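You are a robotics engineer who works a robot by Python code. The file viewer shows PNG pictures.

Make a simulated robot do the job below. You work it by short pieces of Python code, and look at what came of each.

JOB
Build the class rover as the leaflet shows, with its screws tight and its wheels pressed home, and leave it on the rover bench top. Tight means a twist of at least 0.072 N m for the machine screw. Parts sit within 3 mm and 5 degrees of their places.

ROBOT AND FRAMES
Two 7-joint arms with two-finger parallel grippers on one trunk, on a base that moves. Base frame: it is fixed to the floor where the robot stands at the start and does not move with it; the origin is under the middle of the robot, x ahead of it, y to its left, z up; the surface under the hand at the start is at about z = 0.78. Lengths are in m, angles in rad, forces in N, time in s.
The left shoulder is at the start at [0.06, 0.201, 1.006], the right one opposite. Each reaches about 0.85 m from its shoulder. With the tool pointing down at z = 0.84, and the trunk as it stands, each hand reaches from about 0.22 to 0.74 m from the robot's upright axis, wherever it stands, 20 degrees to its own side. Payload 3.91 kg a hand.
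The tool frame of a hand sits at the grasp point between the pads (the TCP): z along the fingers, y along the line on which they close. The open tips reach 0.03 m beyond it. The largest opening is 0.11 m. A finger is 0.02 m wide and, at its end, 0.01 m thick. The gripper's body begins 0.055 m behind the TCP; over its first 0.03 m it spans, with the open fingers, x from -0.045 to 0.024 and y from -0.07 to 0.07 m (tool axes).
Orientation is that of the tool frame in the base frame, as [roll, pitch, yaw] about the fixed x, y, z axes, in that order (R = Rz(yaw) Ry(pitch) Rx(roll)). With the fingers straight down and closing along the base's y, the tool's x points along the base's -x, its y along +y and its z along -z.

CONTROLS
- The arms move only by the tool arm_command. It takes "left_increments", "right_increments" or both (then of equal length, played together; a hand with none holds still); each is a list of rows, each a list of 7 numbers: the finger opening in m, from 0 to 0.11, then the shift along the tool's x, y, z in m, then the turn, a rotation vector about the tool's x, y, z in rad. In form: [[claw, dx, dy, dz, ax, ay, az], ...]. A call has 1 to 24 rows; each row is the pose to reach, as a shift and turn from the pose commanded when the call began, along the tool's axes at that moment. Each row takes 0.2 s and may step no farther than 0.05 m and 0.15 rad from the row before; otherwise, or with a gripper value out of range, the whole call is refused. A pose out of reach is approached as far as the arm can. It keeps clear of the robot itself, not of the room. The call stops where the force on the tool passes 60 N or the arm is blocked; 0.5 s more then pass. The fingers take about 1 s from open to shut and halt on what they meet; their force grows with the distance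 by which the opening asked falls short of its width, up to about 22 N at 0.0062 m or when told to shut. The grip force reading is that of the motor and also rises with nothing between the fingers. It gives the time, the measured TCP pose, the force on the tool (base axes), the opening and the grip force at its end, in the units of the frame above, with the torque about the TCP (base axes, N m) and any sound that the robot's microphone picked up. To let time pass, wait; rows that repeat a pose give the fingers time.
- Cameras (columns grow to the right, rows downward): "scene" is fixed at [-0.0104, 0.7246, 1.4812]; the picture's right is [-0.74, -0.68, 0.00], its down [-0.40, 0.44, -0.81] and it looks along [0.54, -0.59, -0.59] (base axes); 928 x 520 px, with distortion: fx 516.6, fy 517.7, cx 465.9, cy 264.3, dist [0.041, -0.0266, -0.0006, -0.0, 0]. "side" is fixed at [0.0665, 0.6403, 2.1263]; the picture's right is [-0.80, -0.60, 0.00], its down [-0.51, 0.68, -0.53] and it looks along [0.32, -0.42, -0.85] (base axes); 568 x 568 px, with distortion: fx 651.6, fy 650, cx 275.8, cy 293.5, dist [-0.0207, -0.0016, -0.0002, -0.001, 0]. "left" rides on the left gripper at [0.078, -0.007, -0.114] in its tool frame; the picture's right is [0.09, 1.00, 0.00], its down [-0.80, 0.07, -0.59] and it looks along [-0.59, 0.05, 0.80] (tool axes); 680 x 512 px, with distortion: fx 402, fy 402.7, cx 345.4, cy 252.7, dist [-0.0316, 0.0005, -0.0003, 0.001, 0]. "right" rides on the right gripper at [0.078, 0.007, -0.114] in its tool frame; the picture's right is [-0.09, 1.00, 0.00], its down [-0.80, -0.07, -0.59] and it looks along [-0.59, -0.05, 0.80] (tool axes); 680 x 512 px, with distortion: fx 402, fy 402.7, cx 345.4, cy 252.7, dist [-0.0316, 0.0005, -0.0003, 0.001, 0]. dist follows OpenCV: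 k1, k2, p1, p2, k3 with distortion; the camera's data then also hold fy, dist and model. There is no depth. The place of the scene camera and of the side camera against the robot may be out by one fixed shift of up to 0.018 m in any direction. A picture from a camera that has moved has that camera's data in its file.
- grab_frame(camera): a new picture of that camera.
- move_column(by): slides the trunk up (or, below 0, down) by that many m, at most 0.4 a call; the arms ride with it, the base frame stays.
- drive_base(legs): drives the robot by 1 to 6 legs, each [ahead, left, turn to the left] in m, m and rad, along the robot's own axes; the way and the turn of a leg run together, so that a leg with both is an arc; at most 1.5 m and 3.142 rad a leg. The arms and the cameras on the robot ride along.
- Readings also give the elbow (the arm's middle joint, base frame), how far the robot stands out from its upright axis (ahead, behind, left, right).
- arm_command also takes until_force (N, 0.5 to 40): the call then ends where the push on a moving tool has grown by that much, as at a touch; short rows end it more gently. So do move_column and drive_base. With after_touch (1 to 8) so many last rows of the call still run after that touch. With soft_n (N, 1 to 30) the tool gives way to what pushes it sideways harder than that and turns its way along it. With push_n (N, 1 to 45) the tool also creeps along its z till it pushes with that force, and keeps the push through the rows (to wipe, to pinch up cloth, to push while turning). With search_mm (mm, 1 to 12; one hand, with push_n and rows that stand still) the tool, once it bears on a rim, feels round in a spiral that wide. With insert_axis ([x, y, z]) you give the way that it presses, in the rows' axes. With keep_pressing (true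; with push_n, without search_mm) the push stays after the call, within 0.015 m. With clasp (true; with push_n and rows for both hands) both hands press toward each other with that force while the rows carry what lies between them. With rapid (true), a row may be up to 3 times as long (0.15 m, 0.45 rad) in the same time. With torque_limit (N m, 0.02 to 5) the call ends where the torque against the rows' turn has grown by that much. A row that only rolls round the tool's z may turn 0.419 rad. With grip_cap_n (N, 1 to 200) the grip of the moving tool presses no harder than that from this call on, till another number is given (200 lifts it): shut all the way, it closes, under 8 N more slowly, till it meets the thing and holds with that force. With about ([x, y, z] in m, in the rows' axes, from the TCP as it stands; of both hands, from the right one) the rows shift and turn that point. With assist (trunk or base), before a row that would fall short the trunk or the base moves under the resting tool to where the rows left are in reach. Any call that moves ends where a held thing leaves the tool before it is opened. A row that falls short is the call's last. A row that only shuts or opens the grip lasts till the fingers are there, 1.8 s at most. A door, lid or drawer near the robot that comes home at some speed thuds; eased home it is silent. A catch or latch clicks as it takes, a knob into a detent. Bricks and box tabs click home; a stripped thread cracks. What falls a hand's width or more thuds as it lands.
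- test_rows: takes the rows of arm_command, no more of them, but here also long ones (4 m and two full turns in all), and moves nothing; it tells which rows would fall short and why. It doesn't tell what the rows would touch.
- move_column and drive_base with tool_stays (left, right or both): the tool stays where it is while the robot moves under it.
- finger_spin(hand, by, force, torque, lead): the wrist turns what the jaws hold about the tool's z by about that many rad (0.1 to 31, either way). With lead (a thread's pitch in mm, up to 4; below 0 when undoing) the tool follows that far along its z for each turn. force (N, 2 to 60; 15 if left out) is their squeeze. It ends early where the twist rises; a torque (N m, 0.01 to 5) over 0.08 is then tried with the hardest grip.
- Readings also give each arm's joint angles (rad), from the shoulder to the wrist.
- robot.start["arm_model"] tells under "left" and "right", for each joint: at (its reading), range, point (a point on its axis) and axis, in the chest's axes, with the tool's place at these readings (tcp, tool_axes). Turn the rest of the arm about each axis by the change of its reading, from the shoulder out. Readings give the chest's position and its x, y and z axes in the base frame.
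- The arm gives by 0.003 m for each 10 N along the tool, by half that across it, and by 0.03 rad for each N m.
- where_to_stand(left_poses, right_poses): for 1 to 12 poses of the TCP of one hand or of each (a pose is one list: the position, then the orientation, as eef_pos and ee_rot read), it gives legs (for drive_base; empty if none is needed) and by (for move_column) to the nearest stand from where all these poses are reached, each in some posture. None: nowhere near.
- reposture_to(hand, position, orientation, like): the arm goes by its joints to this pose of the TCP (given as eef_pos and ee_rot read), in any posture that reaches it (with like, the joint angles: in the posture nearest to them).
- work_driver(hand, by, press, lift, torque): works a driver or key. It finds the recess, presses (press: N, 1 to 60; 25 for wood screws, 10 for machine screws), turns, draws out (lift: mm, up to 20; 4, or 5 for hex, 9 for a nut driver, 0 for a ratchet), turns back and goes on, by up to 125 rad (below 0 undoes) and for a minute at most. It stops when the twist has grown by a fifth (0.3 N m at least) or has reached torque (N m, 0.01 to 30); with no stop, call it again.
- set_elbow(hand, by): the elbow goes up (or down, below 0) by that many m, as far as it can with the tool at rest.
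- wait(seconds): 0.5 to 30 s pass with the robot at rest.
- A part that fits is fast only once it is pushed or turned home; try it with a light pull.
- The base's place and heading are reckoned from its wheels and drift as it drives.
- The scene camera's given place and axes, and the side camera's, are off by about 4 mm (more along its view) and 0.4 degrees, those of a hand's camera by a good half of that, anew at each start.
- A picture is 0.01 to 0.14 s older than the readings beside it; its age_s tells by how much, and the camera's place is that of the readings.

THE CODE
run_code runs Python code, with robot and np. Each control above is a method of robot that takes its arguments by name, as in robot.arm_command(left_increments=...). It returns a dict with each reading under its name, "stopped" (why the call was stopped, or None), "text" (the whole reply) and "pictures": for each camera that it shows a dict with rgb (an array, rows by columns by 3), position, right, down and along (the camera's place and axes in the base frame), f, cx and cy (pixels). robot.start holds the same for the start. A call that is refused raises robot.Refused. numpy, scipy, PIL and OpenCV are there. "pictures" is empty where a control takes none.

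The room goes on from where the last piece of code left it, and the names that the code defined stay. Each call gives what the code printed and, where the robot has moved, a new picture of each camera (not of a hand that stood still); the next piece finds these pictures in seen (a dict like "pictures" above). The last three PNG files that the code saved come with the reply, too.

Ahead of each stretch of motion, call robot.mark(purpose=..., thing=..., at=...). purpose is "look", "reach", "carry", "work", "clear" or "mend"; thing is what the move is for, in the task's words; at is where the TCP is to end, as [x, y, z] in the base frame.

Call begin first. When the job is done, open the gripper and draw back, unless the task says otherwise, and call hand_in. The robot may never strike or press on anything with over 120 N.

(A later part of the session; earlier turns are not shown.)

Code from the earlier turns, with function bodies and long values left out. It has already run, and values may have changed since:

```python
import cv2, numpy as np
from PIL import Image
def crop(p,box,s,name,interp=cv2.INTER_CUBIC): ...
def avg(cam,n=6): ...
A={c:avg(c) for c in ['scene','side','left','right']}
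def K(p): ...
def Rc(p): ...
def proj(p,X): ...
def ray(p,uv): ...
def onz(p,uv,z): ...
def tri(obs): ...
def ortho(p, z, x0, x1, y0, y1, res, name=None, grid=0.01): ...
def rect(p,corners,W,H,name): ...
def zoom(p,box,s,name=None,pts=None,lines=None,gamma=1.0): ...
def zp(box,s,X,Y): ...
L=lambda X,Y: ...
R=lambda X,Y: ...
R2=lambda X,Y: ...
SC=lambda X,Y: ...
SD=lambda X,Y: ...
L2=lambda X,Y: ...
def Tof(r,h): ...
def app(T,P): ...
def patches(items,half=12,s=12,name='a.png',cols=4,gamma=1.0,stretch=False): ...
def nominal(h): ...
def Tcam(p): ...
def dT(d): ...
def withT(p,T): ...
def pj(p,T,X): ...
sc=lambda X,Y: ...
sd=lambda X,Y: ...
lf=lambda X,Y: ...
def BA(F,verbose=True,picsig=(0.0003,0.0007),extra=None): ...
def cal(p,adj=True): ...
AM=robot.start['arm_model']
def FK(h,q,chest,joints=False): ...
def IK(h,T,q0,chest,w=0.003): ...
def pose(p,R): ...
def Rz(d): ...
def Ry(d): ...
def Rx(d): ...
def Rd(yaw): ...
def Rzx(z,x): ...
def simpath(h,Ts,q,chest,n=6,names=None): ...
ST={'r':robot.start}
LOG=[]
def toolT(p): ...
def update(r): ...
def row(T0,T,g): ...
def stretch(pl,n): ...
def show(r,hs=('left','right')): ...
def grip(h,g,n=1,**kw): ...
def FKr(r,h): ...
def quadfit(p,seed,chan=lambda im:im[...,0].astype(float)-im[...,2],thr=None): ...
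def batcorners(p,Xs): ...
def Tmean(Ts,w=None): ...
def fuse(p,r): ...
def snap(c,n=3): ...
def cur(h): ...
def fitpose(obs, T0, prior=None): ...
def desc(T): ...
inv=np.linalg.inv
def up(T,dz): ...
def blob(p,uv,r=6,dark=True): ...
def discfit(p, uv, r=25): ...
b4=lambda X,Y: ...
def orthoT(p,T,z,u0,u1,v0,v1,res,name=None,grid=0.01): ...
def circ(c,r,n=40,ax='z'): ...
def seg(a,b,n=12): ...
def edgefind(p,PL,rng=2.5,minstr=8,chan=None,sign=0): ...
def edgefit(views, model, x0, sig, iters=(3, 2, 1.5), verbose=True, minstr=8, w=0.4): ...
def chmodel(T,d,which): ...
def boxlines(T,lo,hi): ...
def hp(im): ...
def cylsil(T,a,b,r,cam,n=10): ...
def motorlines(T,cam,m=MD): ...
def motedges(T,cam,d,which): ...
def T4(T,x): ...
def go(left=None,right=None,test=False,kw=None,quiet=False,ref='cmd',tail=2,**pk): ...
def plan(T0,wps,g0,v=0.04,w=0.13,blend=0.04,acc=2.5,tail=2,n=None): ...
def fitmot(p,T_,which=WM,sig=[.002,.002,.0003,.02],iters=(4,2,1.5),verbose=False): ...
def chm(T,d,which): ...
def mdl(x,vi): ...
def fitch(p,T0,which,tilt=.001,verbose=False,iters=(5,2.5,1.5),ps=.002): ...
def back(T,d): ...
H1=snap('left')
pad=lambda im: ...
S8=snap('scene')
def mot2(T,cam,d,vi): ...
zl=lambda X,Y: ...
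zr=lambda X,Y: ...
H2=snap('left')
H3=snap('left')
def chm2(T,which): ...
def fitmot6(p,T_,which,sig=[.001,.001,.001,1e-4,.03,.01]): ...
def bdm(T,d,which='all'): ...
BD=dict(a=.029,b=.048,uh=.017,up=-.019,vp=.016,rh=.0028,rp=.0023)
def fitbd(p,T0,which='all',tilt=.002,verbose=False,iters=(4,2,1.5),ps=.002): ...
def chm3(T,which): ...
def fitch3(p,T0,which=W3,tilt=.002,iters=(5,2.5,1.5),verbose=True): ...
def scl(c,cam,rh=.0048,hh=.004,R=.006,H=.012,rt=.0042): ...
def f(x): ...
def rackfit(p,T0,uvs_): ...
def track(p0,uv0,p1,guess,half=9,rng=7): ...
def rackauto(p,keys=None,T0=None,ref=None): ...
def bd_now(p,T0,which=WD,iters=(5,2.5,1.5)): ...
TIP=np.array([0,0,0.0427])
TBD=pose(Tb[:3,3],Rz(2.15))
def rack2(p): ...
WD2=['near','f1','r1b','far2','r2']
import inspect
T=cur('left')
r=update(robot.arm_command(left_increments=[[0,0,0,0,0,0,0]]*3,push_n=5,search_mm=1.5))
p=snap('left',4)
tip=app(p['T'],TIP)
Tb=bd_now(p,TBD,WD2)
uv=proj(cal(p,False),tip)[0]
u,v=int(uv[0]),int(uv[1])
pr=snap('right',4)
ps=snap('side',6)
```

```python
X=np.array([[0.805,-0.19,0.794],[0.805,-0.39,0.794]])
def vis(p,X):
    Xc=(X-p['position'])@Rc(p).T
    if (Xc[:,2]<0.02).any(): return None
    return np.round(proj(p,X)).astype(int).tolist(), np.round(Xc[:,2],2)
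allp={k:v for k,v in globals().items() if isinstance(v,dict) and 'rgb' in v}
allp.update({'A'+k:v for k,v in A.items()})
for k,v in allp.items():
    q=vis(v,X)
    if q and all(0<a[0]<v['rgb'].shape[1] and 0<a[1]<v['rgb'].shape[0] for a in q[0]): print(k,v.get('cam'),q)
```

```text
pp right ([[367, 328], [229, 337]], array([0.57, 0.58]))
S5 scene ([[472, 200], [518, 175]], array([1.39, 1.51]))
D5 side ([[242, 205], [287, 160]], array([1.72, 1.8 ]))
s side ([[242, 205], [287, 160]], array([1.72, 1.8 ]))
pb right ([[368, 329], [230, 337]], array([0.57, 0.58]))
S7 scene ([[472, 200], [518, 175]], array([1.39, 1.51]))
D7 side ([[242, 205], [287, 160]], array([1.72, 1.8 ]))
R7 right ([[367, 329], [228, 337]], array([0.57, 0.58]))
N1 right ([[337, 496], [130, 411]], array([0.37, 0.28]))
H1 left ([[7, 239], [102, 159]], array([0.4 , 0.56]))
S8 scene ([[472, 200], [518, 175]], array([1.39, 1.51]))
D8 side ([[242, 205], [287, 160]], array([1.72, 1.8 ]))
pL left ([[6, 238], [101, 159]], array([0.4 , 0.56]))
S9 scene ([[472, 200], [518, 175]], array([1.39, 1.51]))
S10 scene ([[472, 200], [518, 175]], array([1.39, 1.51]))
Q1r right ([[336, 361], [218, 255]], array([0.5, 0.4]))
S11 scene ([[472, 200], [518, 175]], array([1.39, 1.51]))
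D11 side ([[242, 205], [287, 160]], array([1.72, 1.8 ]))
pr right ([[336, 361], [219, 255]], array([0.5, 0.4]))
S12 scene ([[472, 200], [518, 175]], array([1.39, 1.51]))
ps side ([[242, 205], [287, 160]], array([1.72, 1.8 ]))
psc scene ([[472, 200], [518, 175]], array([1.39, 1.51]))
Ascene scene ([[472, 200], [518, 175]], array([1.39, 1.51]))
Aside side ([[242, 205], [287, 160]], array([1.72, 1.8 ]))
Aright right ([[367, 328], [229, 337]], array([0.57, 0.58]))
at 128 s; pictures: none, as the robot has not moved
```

```python
a=zoom(cal(S8,False),(455,160,535,215),10)
b=zoom(cal(H1,False),(0,135,130,260),6)
c=zoom(cal(A['scene'],False),(455,160,535,215),10)
Image.fromarray(np.vstack([a,c])).save('a.png');Image.fromarray(b).save('b.png')
Image.fromarray(np.hstack([H2['rgb'],H3['rgb']])).save('c.png')
```

```text
at 128 s; pictures: a.png, b.png, c.png
```

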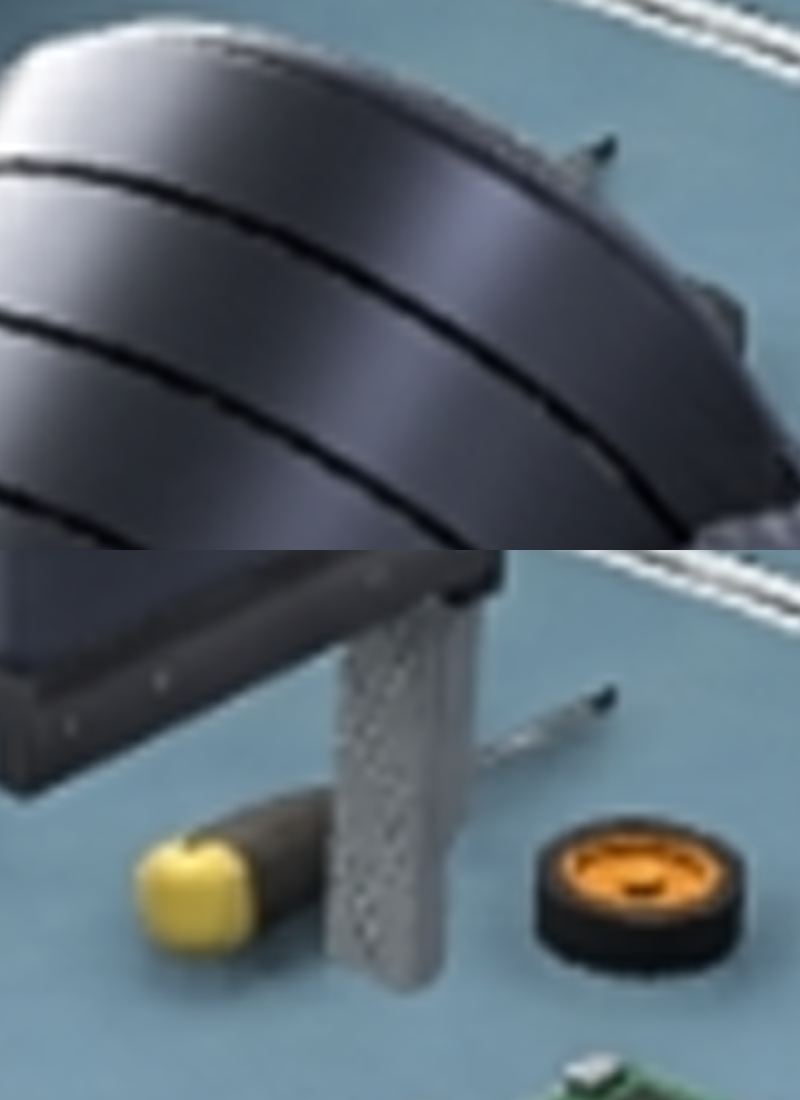

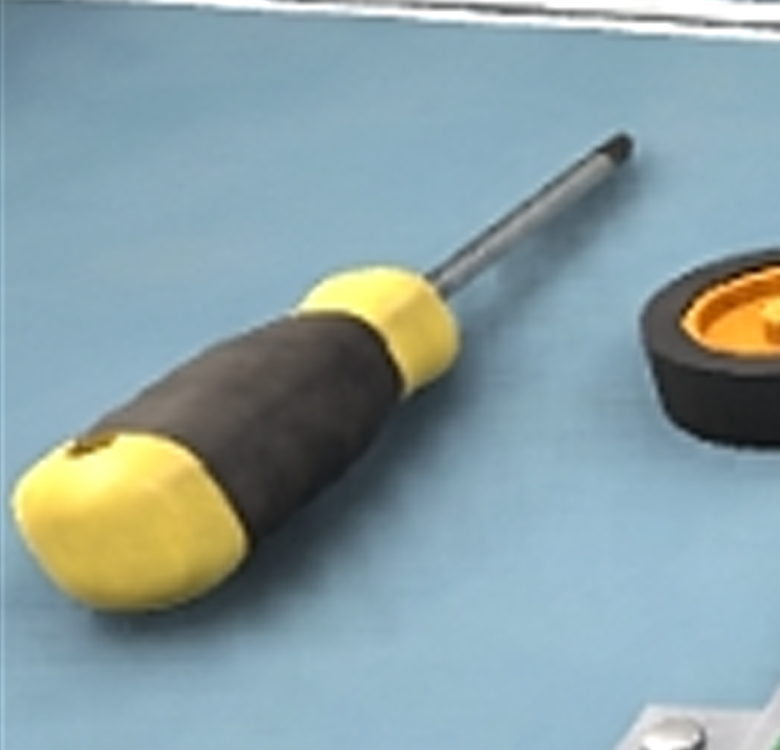

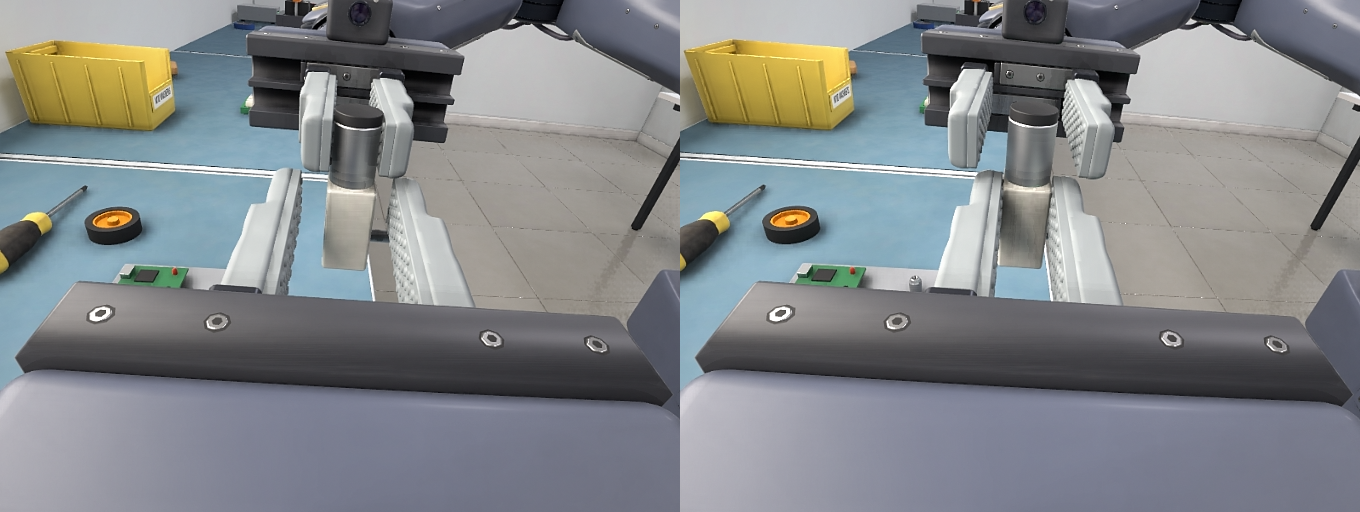

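```python
sd=cal(ps,False);h1=cal(H1,True);sc=cal(A['scene'],False)
U=lambda x,y,x0,y0,s:[x0+x/s,y0+y/s]
for nm,a,b,c in [('tip',(576,172),(628,138),(615,140)),('hole',(198,492),(95,443),(190,293)),('base',(400,352),(435,287),None)]:
    o=[(sd,U(*a,220,140,9)),(h1,U(*b,0,135,6))]
    if c:o.append((sc,U(*c,455,160,10)))
    print(nm,tri(o))
```

```text
tip (array([ 0.8087, -0.4024,  0.7877]), [0.93, 2.43, 2.53])
hole (array([ 0.8083, -0.2161,  0.8102]), [0.85, 3.78, 3.13])
base (array([ 0.7988, -0.3034,  0.8   ]), [2.48, 2.48])
at 128 s; pictures: none, as the robot has not moved
```

```python
T=cur('left')
robot.mark(purpose='clear',thing='front machine screw',at=T[:3,3].tolist())
r=grip('left',0.018)
p=snap('left',4);K23=p
Tb=bd_now(p,TBD,WD2); print(desc(Tb))
pc_=cal(p,False)
L=[app(Tb,circ([u,0,z],0.0035,24)) for u in(-.017,.017) for z in (0.0068,)]
zoom(pc_,(235,150,395,240),6,'z.png',lines=L,gamma=.7)
```

```text
t 129.3 stopped: None
  left [0.5631, 0.2905, 0.8549] [3.141, 0.002, -1.531] F [-0.9, 0.2, -0.3] M [-0.04, 0.0, 0.0] w 0.0178 0.1 q [-0.27, 0.47, -0.57, 1.98, -0.15, 0.68, 1.49]
   > left joints allow a turn about the tool's z of: [5.061, -2.618]
[579.74 291.57 818.55] [-0.    0.    1.65]
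at 129 s; pictures: scene, left, side, z.png
```

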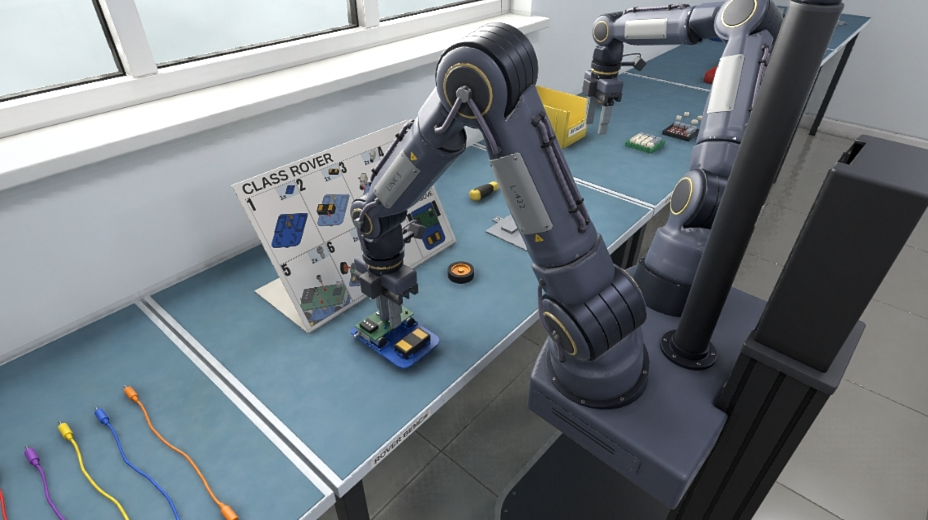

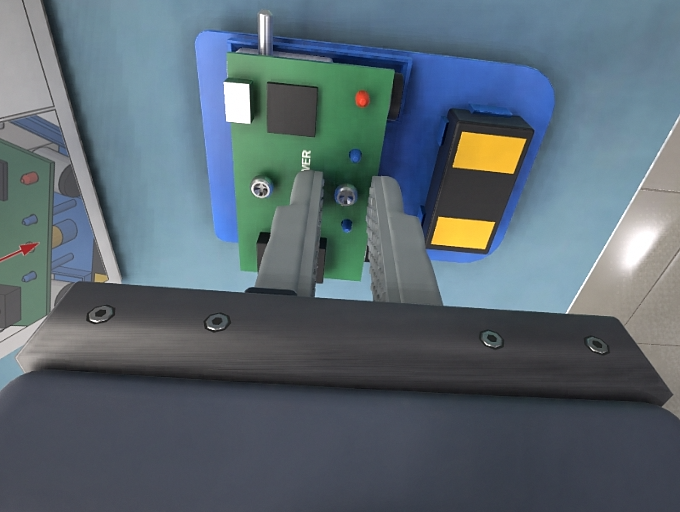

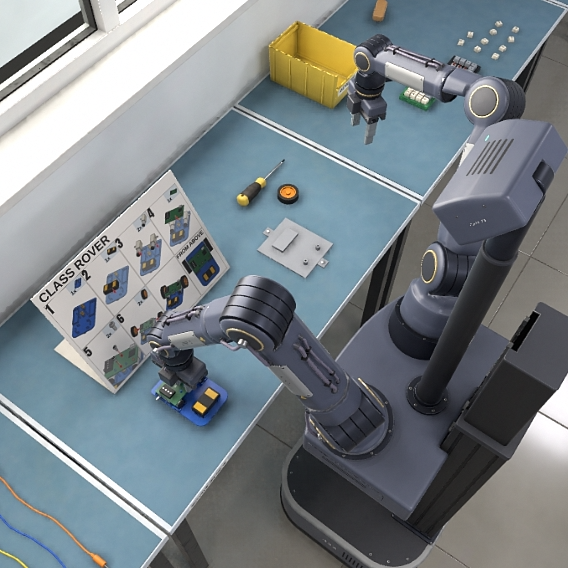

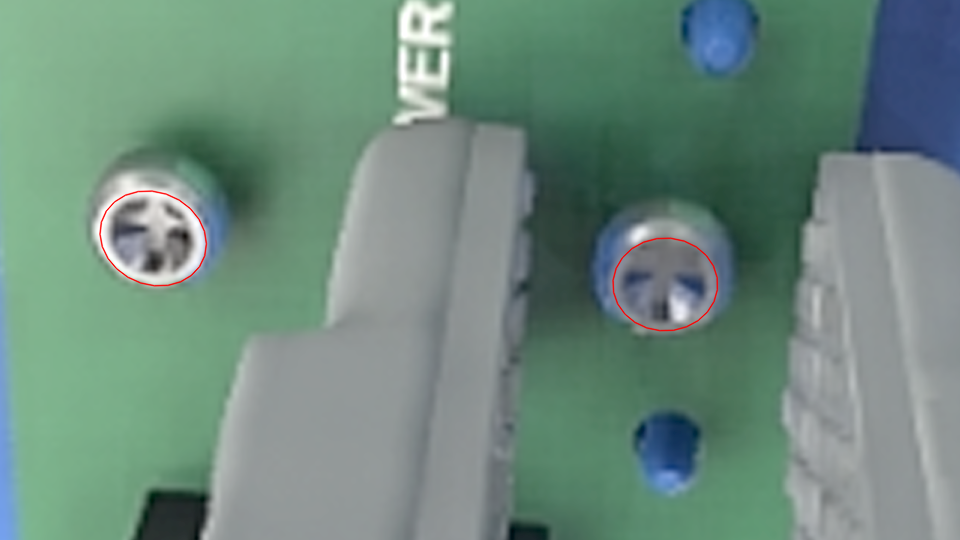

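```python
for nm,a,b,c,z in [('tip',(576,172),(628,138),(615,140),.792),('hole',(198,492),(95,443),(190,293),.807),('base',(400,352),(435,287),None,.793)]:
    print(nm,onz(sd,U(*a,220,140,9),z),onz(h1,U(*b,0,135,6),z),onz(sc,U(*c,455,160,10),z) if c else '')
r=ST['r'];print(r['chest position'],r['left_joint angles'],r['right_joint angles'])
ch=np.array(r['chest position'])
RLh=Rzx([0,-1,0],[0,0,1])
for hx,hy,hz in [(0.62,-0.10,0.98),(0.62,-0.05,0.98),(0.60,-0.15,0.96)]:
    print('--',hx,hy,hz)
    TR=pose([hx,hy-0.05,hz+0.017],Rd(90));TL=pose([hx,hy,hz],RLh)
    simpath('right',[pose([0.805,-0.282,0.87],Rd(90)),pose([0.805,-0.282,0.811],Rd(90)),pose([0.805,-0.282,0.87],Rd(90)),TR],np.array(r['right_joint angles']),ch)
    simpath('left',[up(cur('left'),0.06),back(TL,0.13),TL,back(TL,0.08),pose([0.597,0.292,1.0],Rd(92))],np.array(r['left_joint angles']),ch)
print(AM['left']['range'],AM['right']['range'])
```

```text
tip [ 0.8074 -0.3996  0.792 ] [ 0.8036 -0.3977  0.792 ] [ 0.8021 -0.3909  0.792 ]
hole [ 0.8108 -0.2177  0.807 ] [ 0.8134 -0.2265  0.807 ] [ 0.8112 -0.2158  0.807 ]
base [ 0.8048 -0.3071  0.793 ] [ 0.8055 -0.3169  0.793 ] 
[0.1604, 0.0004, 1.0073] [-0.272, 0.473, -0.569, 1.976, -0.147, 0.677, 1.487] [0.826, 0.393, 0.599, 1.372, -0.56, 1.368, -1.23]
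-- 0.62 -0.1 0.98
r 0 err 0.0000 [ 0.3   1.08  0.56  0.82 -0.85  1.4  -1.39] elb [ 0.5  -0.34  1.13] wr [ 0.81 -0.28  1.07]
r 1 err 0.0000 [ 0.33  1.16  0.53  0.85 -0.88  1.29 -1.37] elb [ 0.51 -0.34  1.1 ] wr [ 0.81 -0.28  1.02]
r 2 err 0.0000 [ 0.3   1.08  0.56  0.82 -0.85  1.4  -1.39] elb [ 0.5  -0.34  1.13] wr [ 0.81 -0.28  1.08]
r 3 err 0.0000 [ 0.23  0.52  0.71  1.62 -0.66  1.35 -0.91] elb [ 0.38 -0.34  1.27] wr [ 0.62 -0.15  1.2 ]
l 0 err 0.0000 [-0.37  0.35 -0.6   1.92 -0.2   0.87  1.54] elb [0.33 0.27 1.32] wr [0.56 0.29 1.12]
l 1 err 0.0000 [0.14 0.76 0.05 1.8  1.27 1.31 0.61] elb [0.45 0.32 1.23] wr [0.62 0.24 0.98]
l 2 err 0.0000 [-0.07  0.89  0.17  1.76  1.49  1.06  0.54] elb [0.48 0.26 1.21] wr [0.62 0.11 0.98]
l 3 err 0.0000 [0.06 0.8  0.1  1.81 1.36 1.21 0.58] elb [0.46 0.3  1.22] wr [0.62 0.18 0.98]
l 4 err 0.0000 [-0.36  0.29 -0.51  1.67 -0.22  1.18  1.57] elb [0.31 0.28 1.32] wr [0.6  0.29 1.2 ]
-- 0.62 -0.05 0.98
r 0 err 0.0000 [ 0.3   1.08  0.56  0.82 -0.85  1.4  -1.39] elb [ 0.5  -0.34  1.13] wr [ 0.81 -0.28  1.07]
r 1 err 0.0000 [ 0.33  1.16  0.53  0.85 -0.88  1.29 -1.37] elb [ 0.51 -0.34  1.1 ] wr [ 0.81 -0.28  1.02]
r 2 err 0.0000 [ 0.3   1.08  0.56  0.82 -0.85  1.4  -1.39] elb [ 0.5  -0.34  1.13] wr [ 0.81 -0.28  1.08]
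r 3 err 0.0000 [ 0.1   0.59  0.7   1.58 -0.68  1.36 -0.79] elb [ 0.4  -0.32  1.27] wr [ 0.62 -0.1   1.2 ]
l 0 err 0.0000 [-0.37  0.35 -0.6   1.92 -0.2   0.87  1.54] elb [0.33 0.27 1.32] wr [0.56 0.29 1.12]
l 1 err 0.0000 [ 0.21  0.73 -0.01  1.77  1.2   1.42  0.63] elb [0.44 0.33 1.23] wr [0.62 0.29 0.98]
l 2 err 0.0000 [-0.    0.83  0.11  1.8   1.41  1.16  0.56] elb [0.47 0.28 1.22] wr [0.62 0.16 0.98]
l 3 err 0.0000 [0.13 0.76 0.03 1.8  1.28 1.32 0.6 ] elb [0.45 0.31 1.23] wr [0.62 0.23 0.98]
l 4 err 0.0000 [-0.35  0.29 -0.49  1.67 -0.23  1.18  1.57] elb [0.31 0.28 1.32] wr [0.6  0.29 1.2 ]
-- 0.6 -0.15 0.96
r 0 err 0.0000 [ 0.3   1.08  0.56  0.82 -0.85  1.4  -1.39] elb [ 0.5  -0.34  1.13] wr [ 0.81 -0.28  1.07]
r 1 err 0.0000 [ 0.33  1.16  0.53  0.85 -0.88  1.29 -1.37] elb [ 0.51 -0.34  1.1 ] wr [ 0.81 -0.28  1.02]
r 2 err 0.0000 [ 0.3   1.08  0.56  0.82 -0.85  1.4  -1.39] elb [ 0.5  -0.34  1.13] wr [ 0.81 -0.28  1.08]
r 3 err 0.0000 [ 0.39  0.43  0.71  1.74 -0.64  1.26 -1.02] elb [ 0.35 -0.36  1.28] wr [ 0.6  -0.2   1.18]
l 0 err 0.0000 [-0.37  0.35 -0.6   1.92 -0.2   0.87  1.54] elb [0.33 0.27 1.32] wr [0.56 0.29 1.12]
l 1 err 0.0000 [0.1  0.83 0.13 1.88 1.36 1.18 0.49] elb [0.47 0.3  1.21] wr [0.6  0.19 0.96]
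l 2 err 0.0000 [-0.12  0.99  0.25  1.77  1.59  0.96  0.41] elb [0.5  0.23 1.19] wr [0.6  0.06 0.96]
l 3 err 0.0000 [0.02 0.88 0.18 1.86 1.45 1.09 0.45] elb [0.48 0.28 1.21] wr [0.6  0.13 0.96]
l 4 err 0.0000 [-0.37  0.29 -0.52  1.67 -0.22  1.18  1.56] elb [0.31 0.28 1.32] wr [0.6  0.29 1.2 ]
[[-2.25147, 2.25147], [-1.46608, 2.05949], [-2.56563, 2.56563], [0.03491, 2.6529], [-2.86234, 2.86234], [-2.00713, 2.00713], [-3.00197, 3.00197]] [[-2.25147, 2.25147], [-1.46608, 2.05949], [-2.56563, 2.56563], [0.03491, 2.6529], [-2.86234, 2.86234], [-2.00713, 2.00713], [-3.00197, 3.00197]]
at 129 s; pictures: none, as the robot has not moved
```

```python
TLH=pose([0.62,-0.09,0.98],RLh)
T=cur('left')
robot.mark(purpose='reach',thing='screwdriver',at=[0.806,-0.287,0.865])
r=go(left=[(up(T,0.02),0.02),(up(T,0.07),0.03),(back(TLH,0.11),0.056)],right=[(pose([0.79,-0.30,0.92],Rd(88)),0.056),(pose([0.806,-0.287,0.865],Rd(90)),0.056)])
E1=snap('right',4);E1l=snap('left',4)
ortho(cal(E1,False),0.793,0.76,0.85,-0.40,-0.18,0.0002,'o.png')
```

```text
t 133.3 stopped: None
  left [0.6176, 0.0197, 0.9794] [0.152, -1.569, 1.415] F [1.0, 0.2, -0.3] M [0.02, 0.0, 0.0] w 0.0548 0.0 q [0.12, 0.75, 0.06, 1.82, 1.29, 1.29, 0.6]
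  right [0.8048, -0.2854, 0.8654] [-3.14, 0.003, -1.575] F [-0.2, -0.1, 0.3] M [0.0, -0.03, 0.03] w 0.0558 0.1 q [0.31, 1.07, 0.57, 0.84, -0.86, 1.39, -1.38]
   > left joints allow a turn about the tool's z of: [3.665, -2.443]
   > right joints allow a turn about the tool's z of: [4.712, -1.571]
  err mm [-2.9 -0.9 -0.6] deg [-0.1   0.01 -0.23] fk [-4.43 -0.16  0.7 ]
  err mm [-1.11  1.99  0.76] deg [ 0.24 -0.08 -0.25] fk [-3.01  2.66  2.38]
at 133 s; pictures: scene, right, left, side, o.png
```

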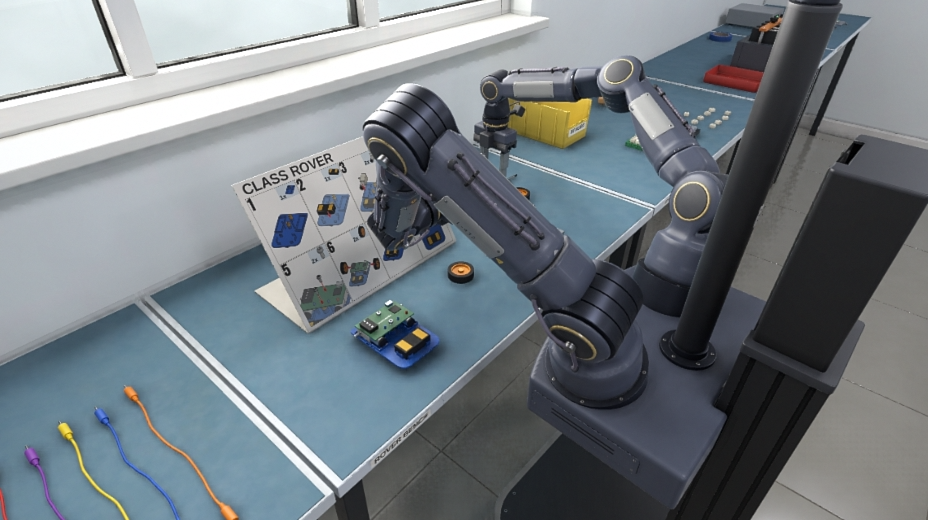

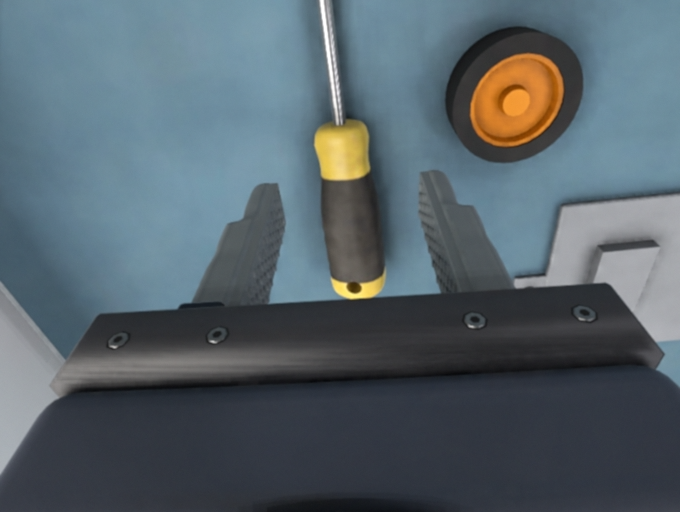

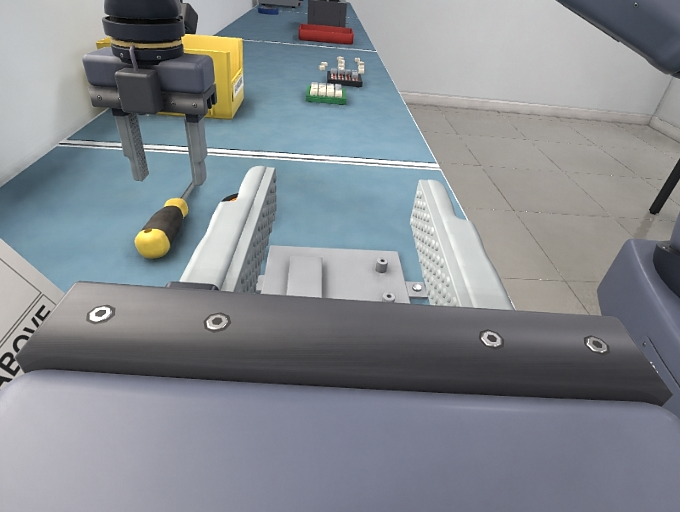

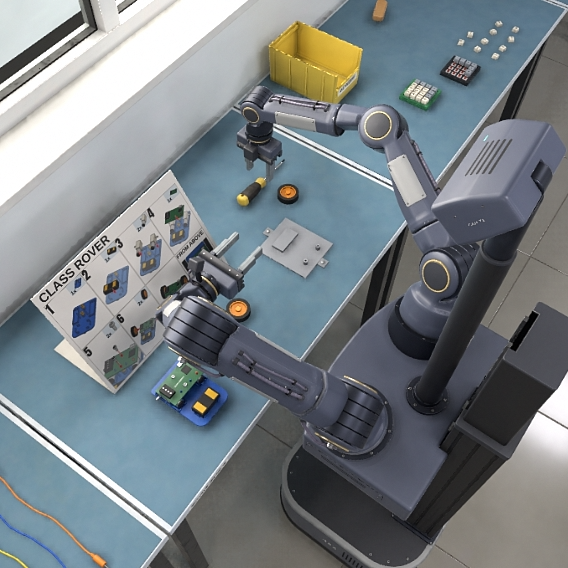

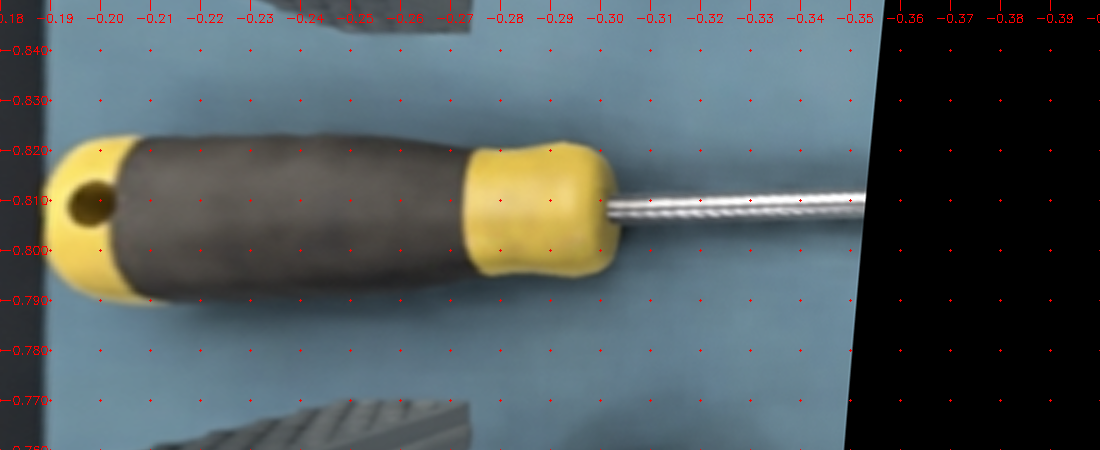

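```python
TG=pose([0.8078,-0.2845,0.8112],Rd(91.2))
robot.mark(purpose='reach',thing='screwdriver',at=TG[:3,3].tolist())
r=go(right=[(TG,0.040)],v=0.03)
E2=snap('right',3)
Tn=cur('right')
if abs(Tn[0,3]-TG[0,3])<0.003 and r['stopped'] is None:
    r=grip('right',0.0)
E3=snap('right',4);E3l=snap('left',4)
TDRV0=cur('right');print(desc(TDRV0))
```

```text
t 135.3 stopped: None
  right [0.8075, -0.2871, 0.8092] [-3.141, -0.001, -1.548] F [0.2, 0.6, 0.3] M [-0.03, 0.01, -0.04] w 0.0396 0.1 q [0.33, 1.15, 0.54, 0.84, -0.88, 1.3, -1.4]
   > right joints allow a turn about the tool's z of: [4.712, -1.571]
  err mm [-0.34 -2.43 -1.67] deg [-0.08  0.01  0.14] fk [-2.46 -1.47  0.67]
t 135.9 stopped: None
  right [0.8077, -0.287, 0.8094] [3.14, -0.001, -1.548] F [-0.1, -1.2, 1.6] M [0.0, 0.03, 0.03] w 0.0267 22.3 q [0.33, 1.15, 0.54, 0.84, -0.88, 1.3, -1.41]
   > right joints allow a turn about the tool's z of: [4.712, -1.571]
[ 807.64 -286.84  809.77] [179.88  -0.08 -88.67]
at 136 s; pictures: scene, right, left, side
```

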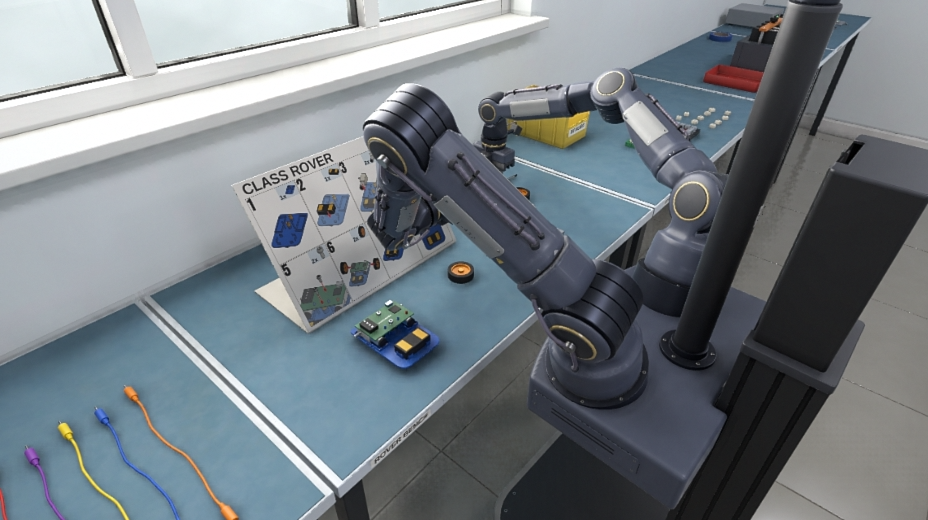

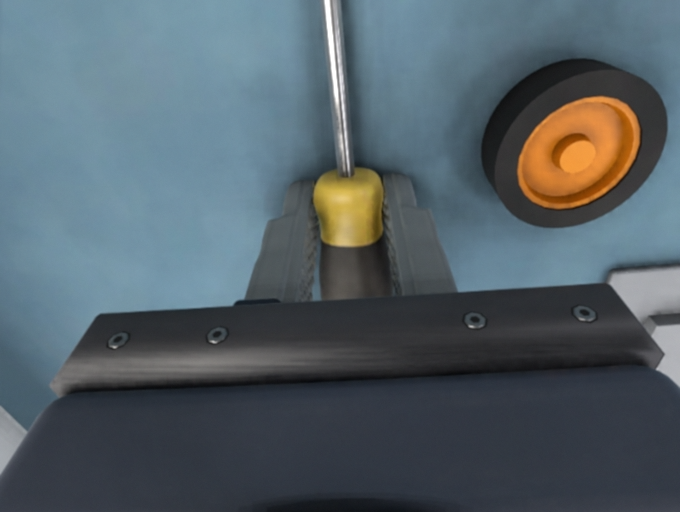

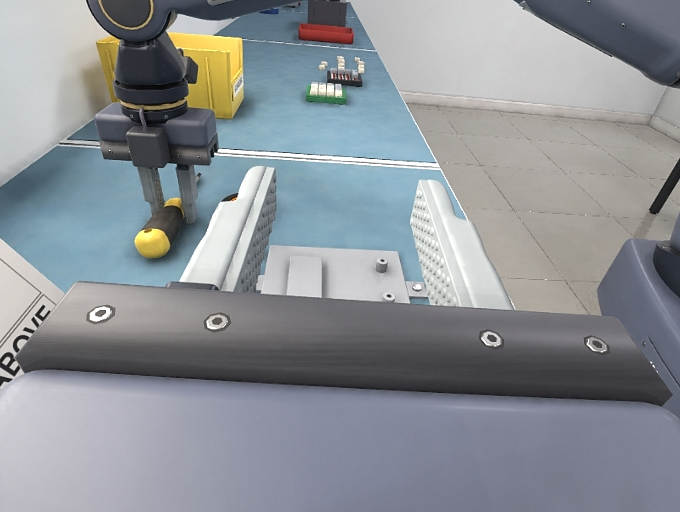

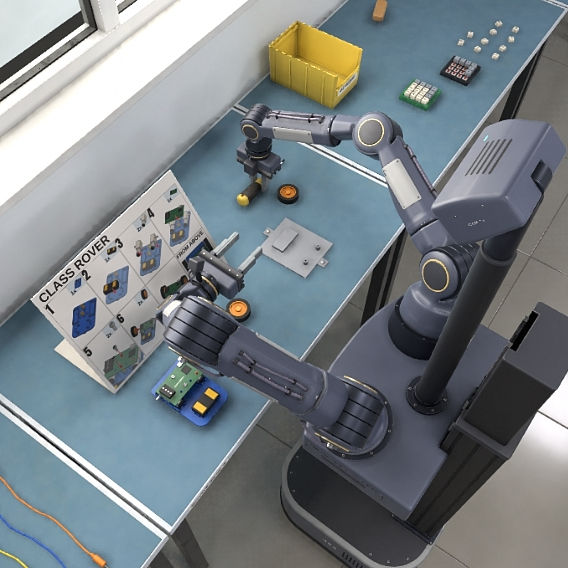

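```python
TRH=pose([0.618,-0.139,0.9985],Rx(-2.5)@Rd(90))
robot.mark(purpose='carry',thing='screwdriver to the left hand',at=TRH[:3,3].tolist())
T=cur('right')
r=go(right=[(up(T,0.03),0.0),(pose([0.79,-0.275,0.90],Rd(91)),0.0),(TRH,0.0)])
E4=snap('right',4);E4l=snap('left',4);E4s=snap('side',5);E4c=snap('scene',5)
zoom(E4l,(280,60,420,240),5,'z.png')
```

```text
t 138.8 stopped: None
  right [0.6173, -0.1362, 0.9978] [3.139, -0.044, -1.571] F [0.5, -0.1, -0.3] M [0.01, 0.0, -0.01] w 0.0267 22.1 q [0.17, 0.53, 0.7, 1.61, -0.69, 1.39, -0.85]
   > right joints allow a turn about the tool's z of: [4.189, -2.443]
  err mm [-0.17  2.49 -0.22] deg [-0.02  0.2  -0.04] fk [-2.58  1.21 -0.37]
at 139 s; pictures: scene, right, side, z.png
```

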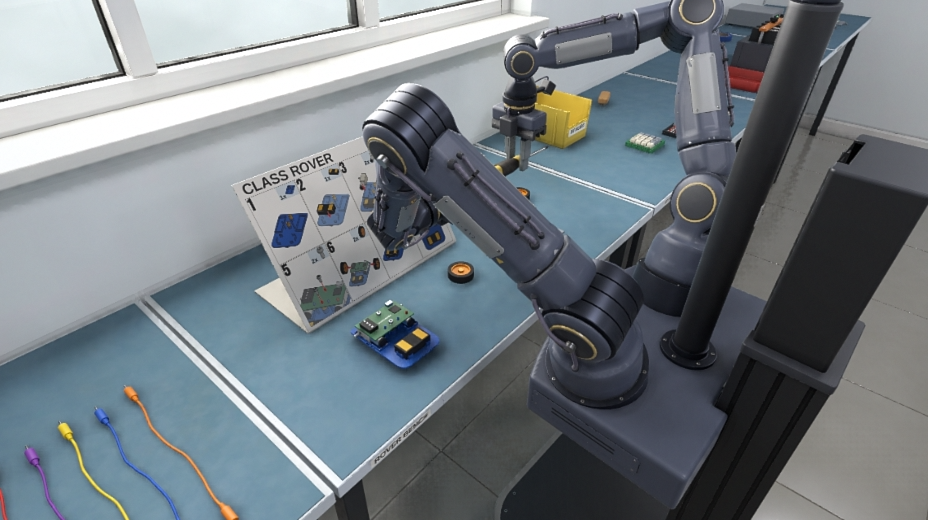

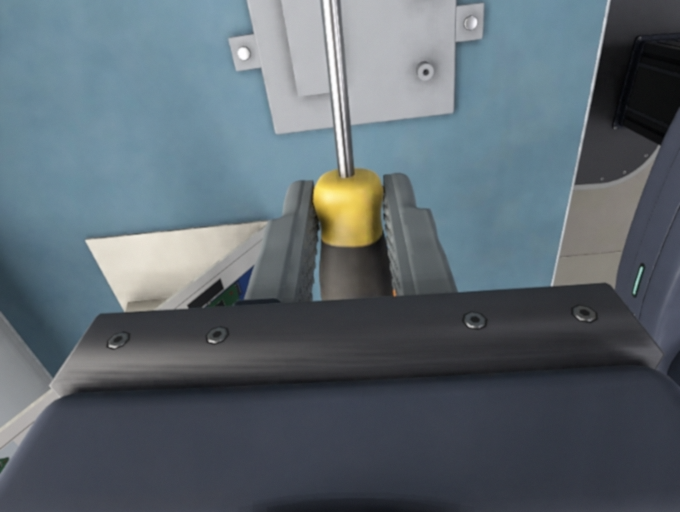

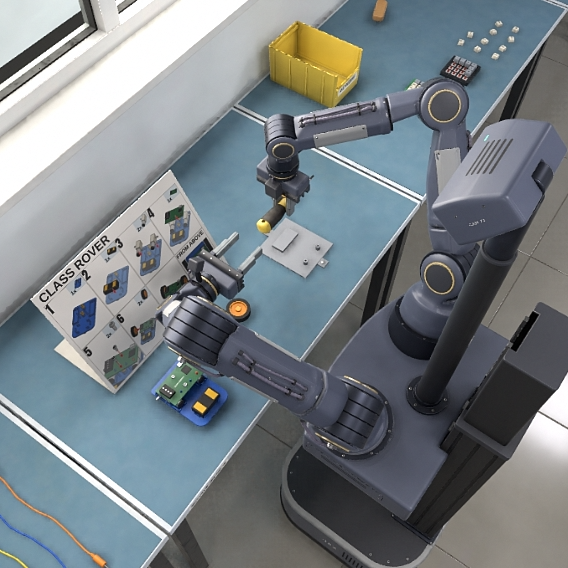

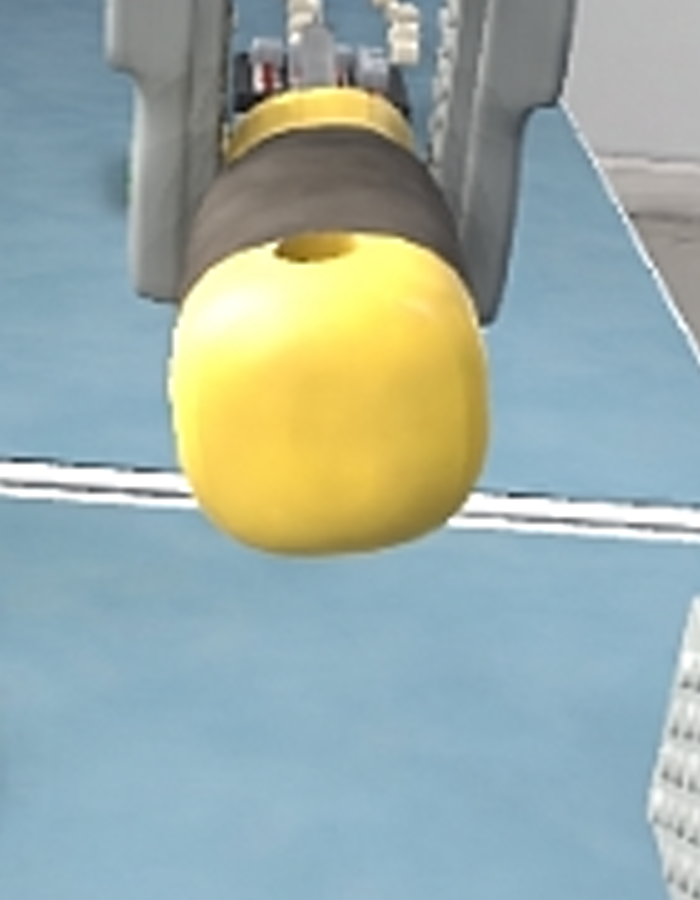

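```python
TR=E4['T']
# expected axis in the world
rear=app(TR,app(inv(TDRV0),[0.8060,-0.197,0.7945])); tipw=app(TR,app(inv(TDRV0),[0.8102,-0.400,0.786])); base=app(TR,app(inv(TDRV0),[0.8082,-0.303,0.790]))
print(rear,base,tipw)
OFF=np.array([0.001,-0.003,0])
a=zoom(cal(E4l,False),(290,20,400,180),6,pts=[rear,base,tipw])
Image.fromarray(a).save('a.png')
zoom(cal(E4s,False),(245,165,325,245),10,'b.png',pts=np.array([rear,base,tipw])+OFF)
zoom(cal(E4c,False),(485,125,565,190),10,'c.png',pts=np.array([rear,base,tipw])+OFF)
```

```text
[ 0.6183 -0.0474  0.9792] [ 0.618  -0.1535  0.9792] [ 0.6177 -0.2506  0.9794]
at 139 s; pictures: a.png, b.png, c.png
```

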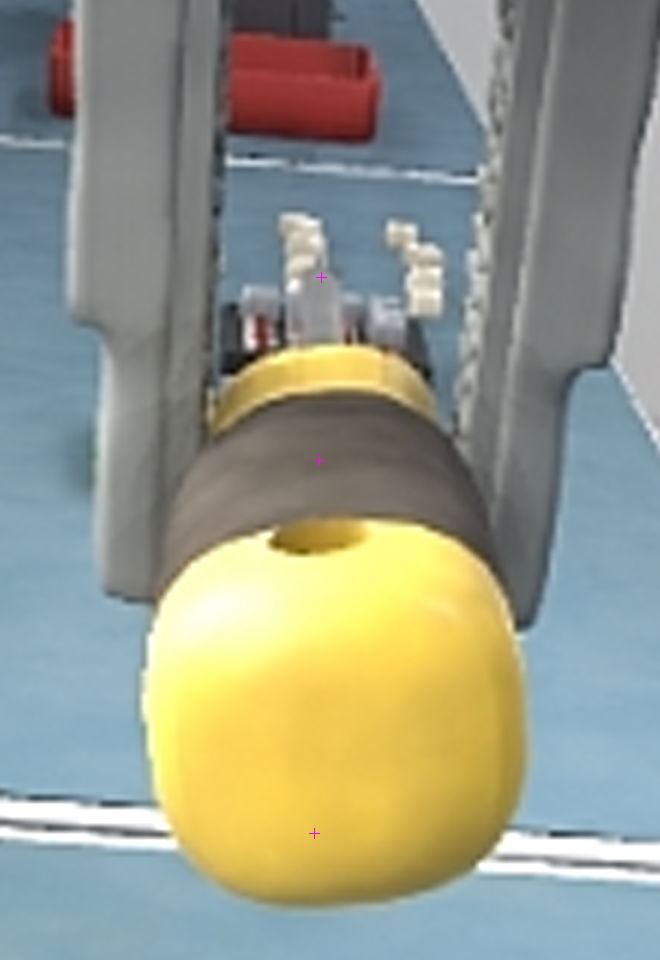

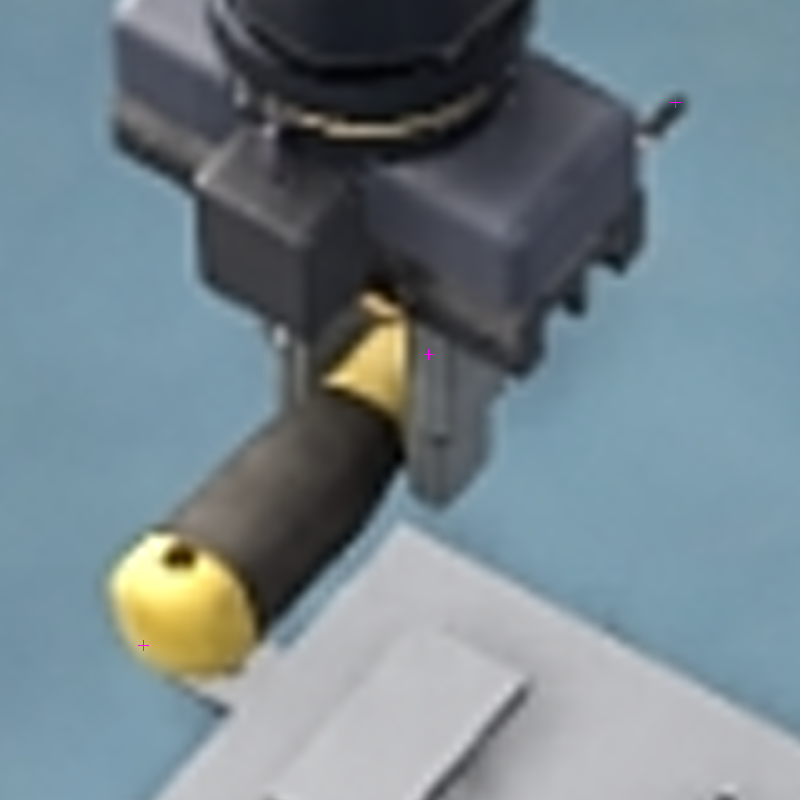

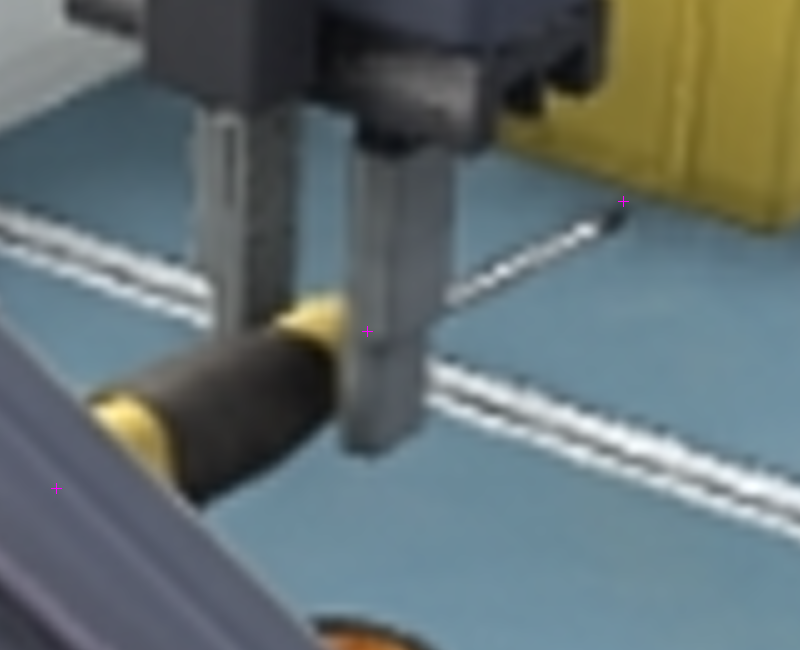

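```python
TLG=pose([0.6172,-0.0895,0.9803],Rzx([0.0122,-1,-0.017],[np.sin(np.radians(8)),0,np.cos(np.radians(8))]))
robot.mark(purpose='reach',thing='screwdriver handle from behind',at=TLG[:3,3].tolist())
r=go(left=[(back(TLG,0.06),0.052),(TLG,0.046)],v=0.03)
E5=snap('left',4);E5r=snap('right',4)
print(desc(E5['T']),desc(E5r['T']))
ax=[app(E5['T'],[0,0,z]) for z in(-0.025,0,0.03,0.064,0.161)]
zoom(cal(E5,False),(250,60,440,310),4,'a.png',pts=ax)
```

```text
t 141.1 stopped: None
  left [0.6181, -0.0894, 0.9808] [1.686, -1.434, -0.102] F [0.5, 0.4, -0.3] M [0.0, -0.02, -0.01] w 0.0467 0.0 q [-0.08, 0.85, 0.14, 1.8, 1.5, 1.07, 0.67]
   > left joints allow a turn about the tool's z of: [3.665, -2.269]
  err mm [0.12 0.09 0.55] deg [-0.05 -0.13 -0.02] fk [-1.44 -0.73  1.75]
[617.32 -89.41 980.85] [ 96.7  -82.08  -5.96] [ 618.08 -136.98  998.34] [179.8   -2.51 -90.03]
at 141 s; pictures: scene, left, side, a.png
```

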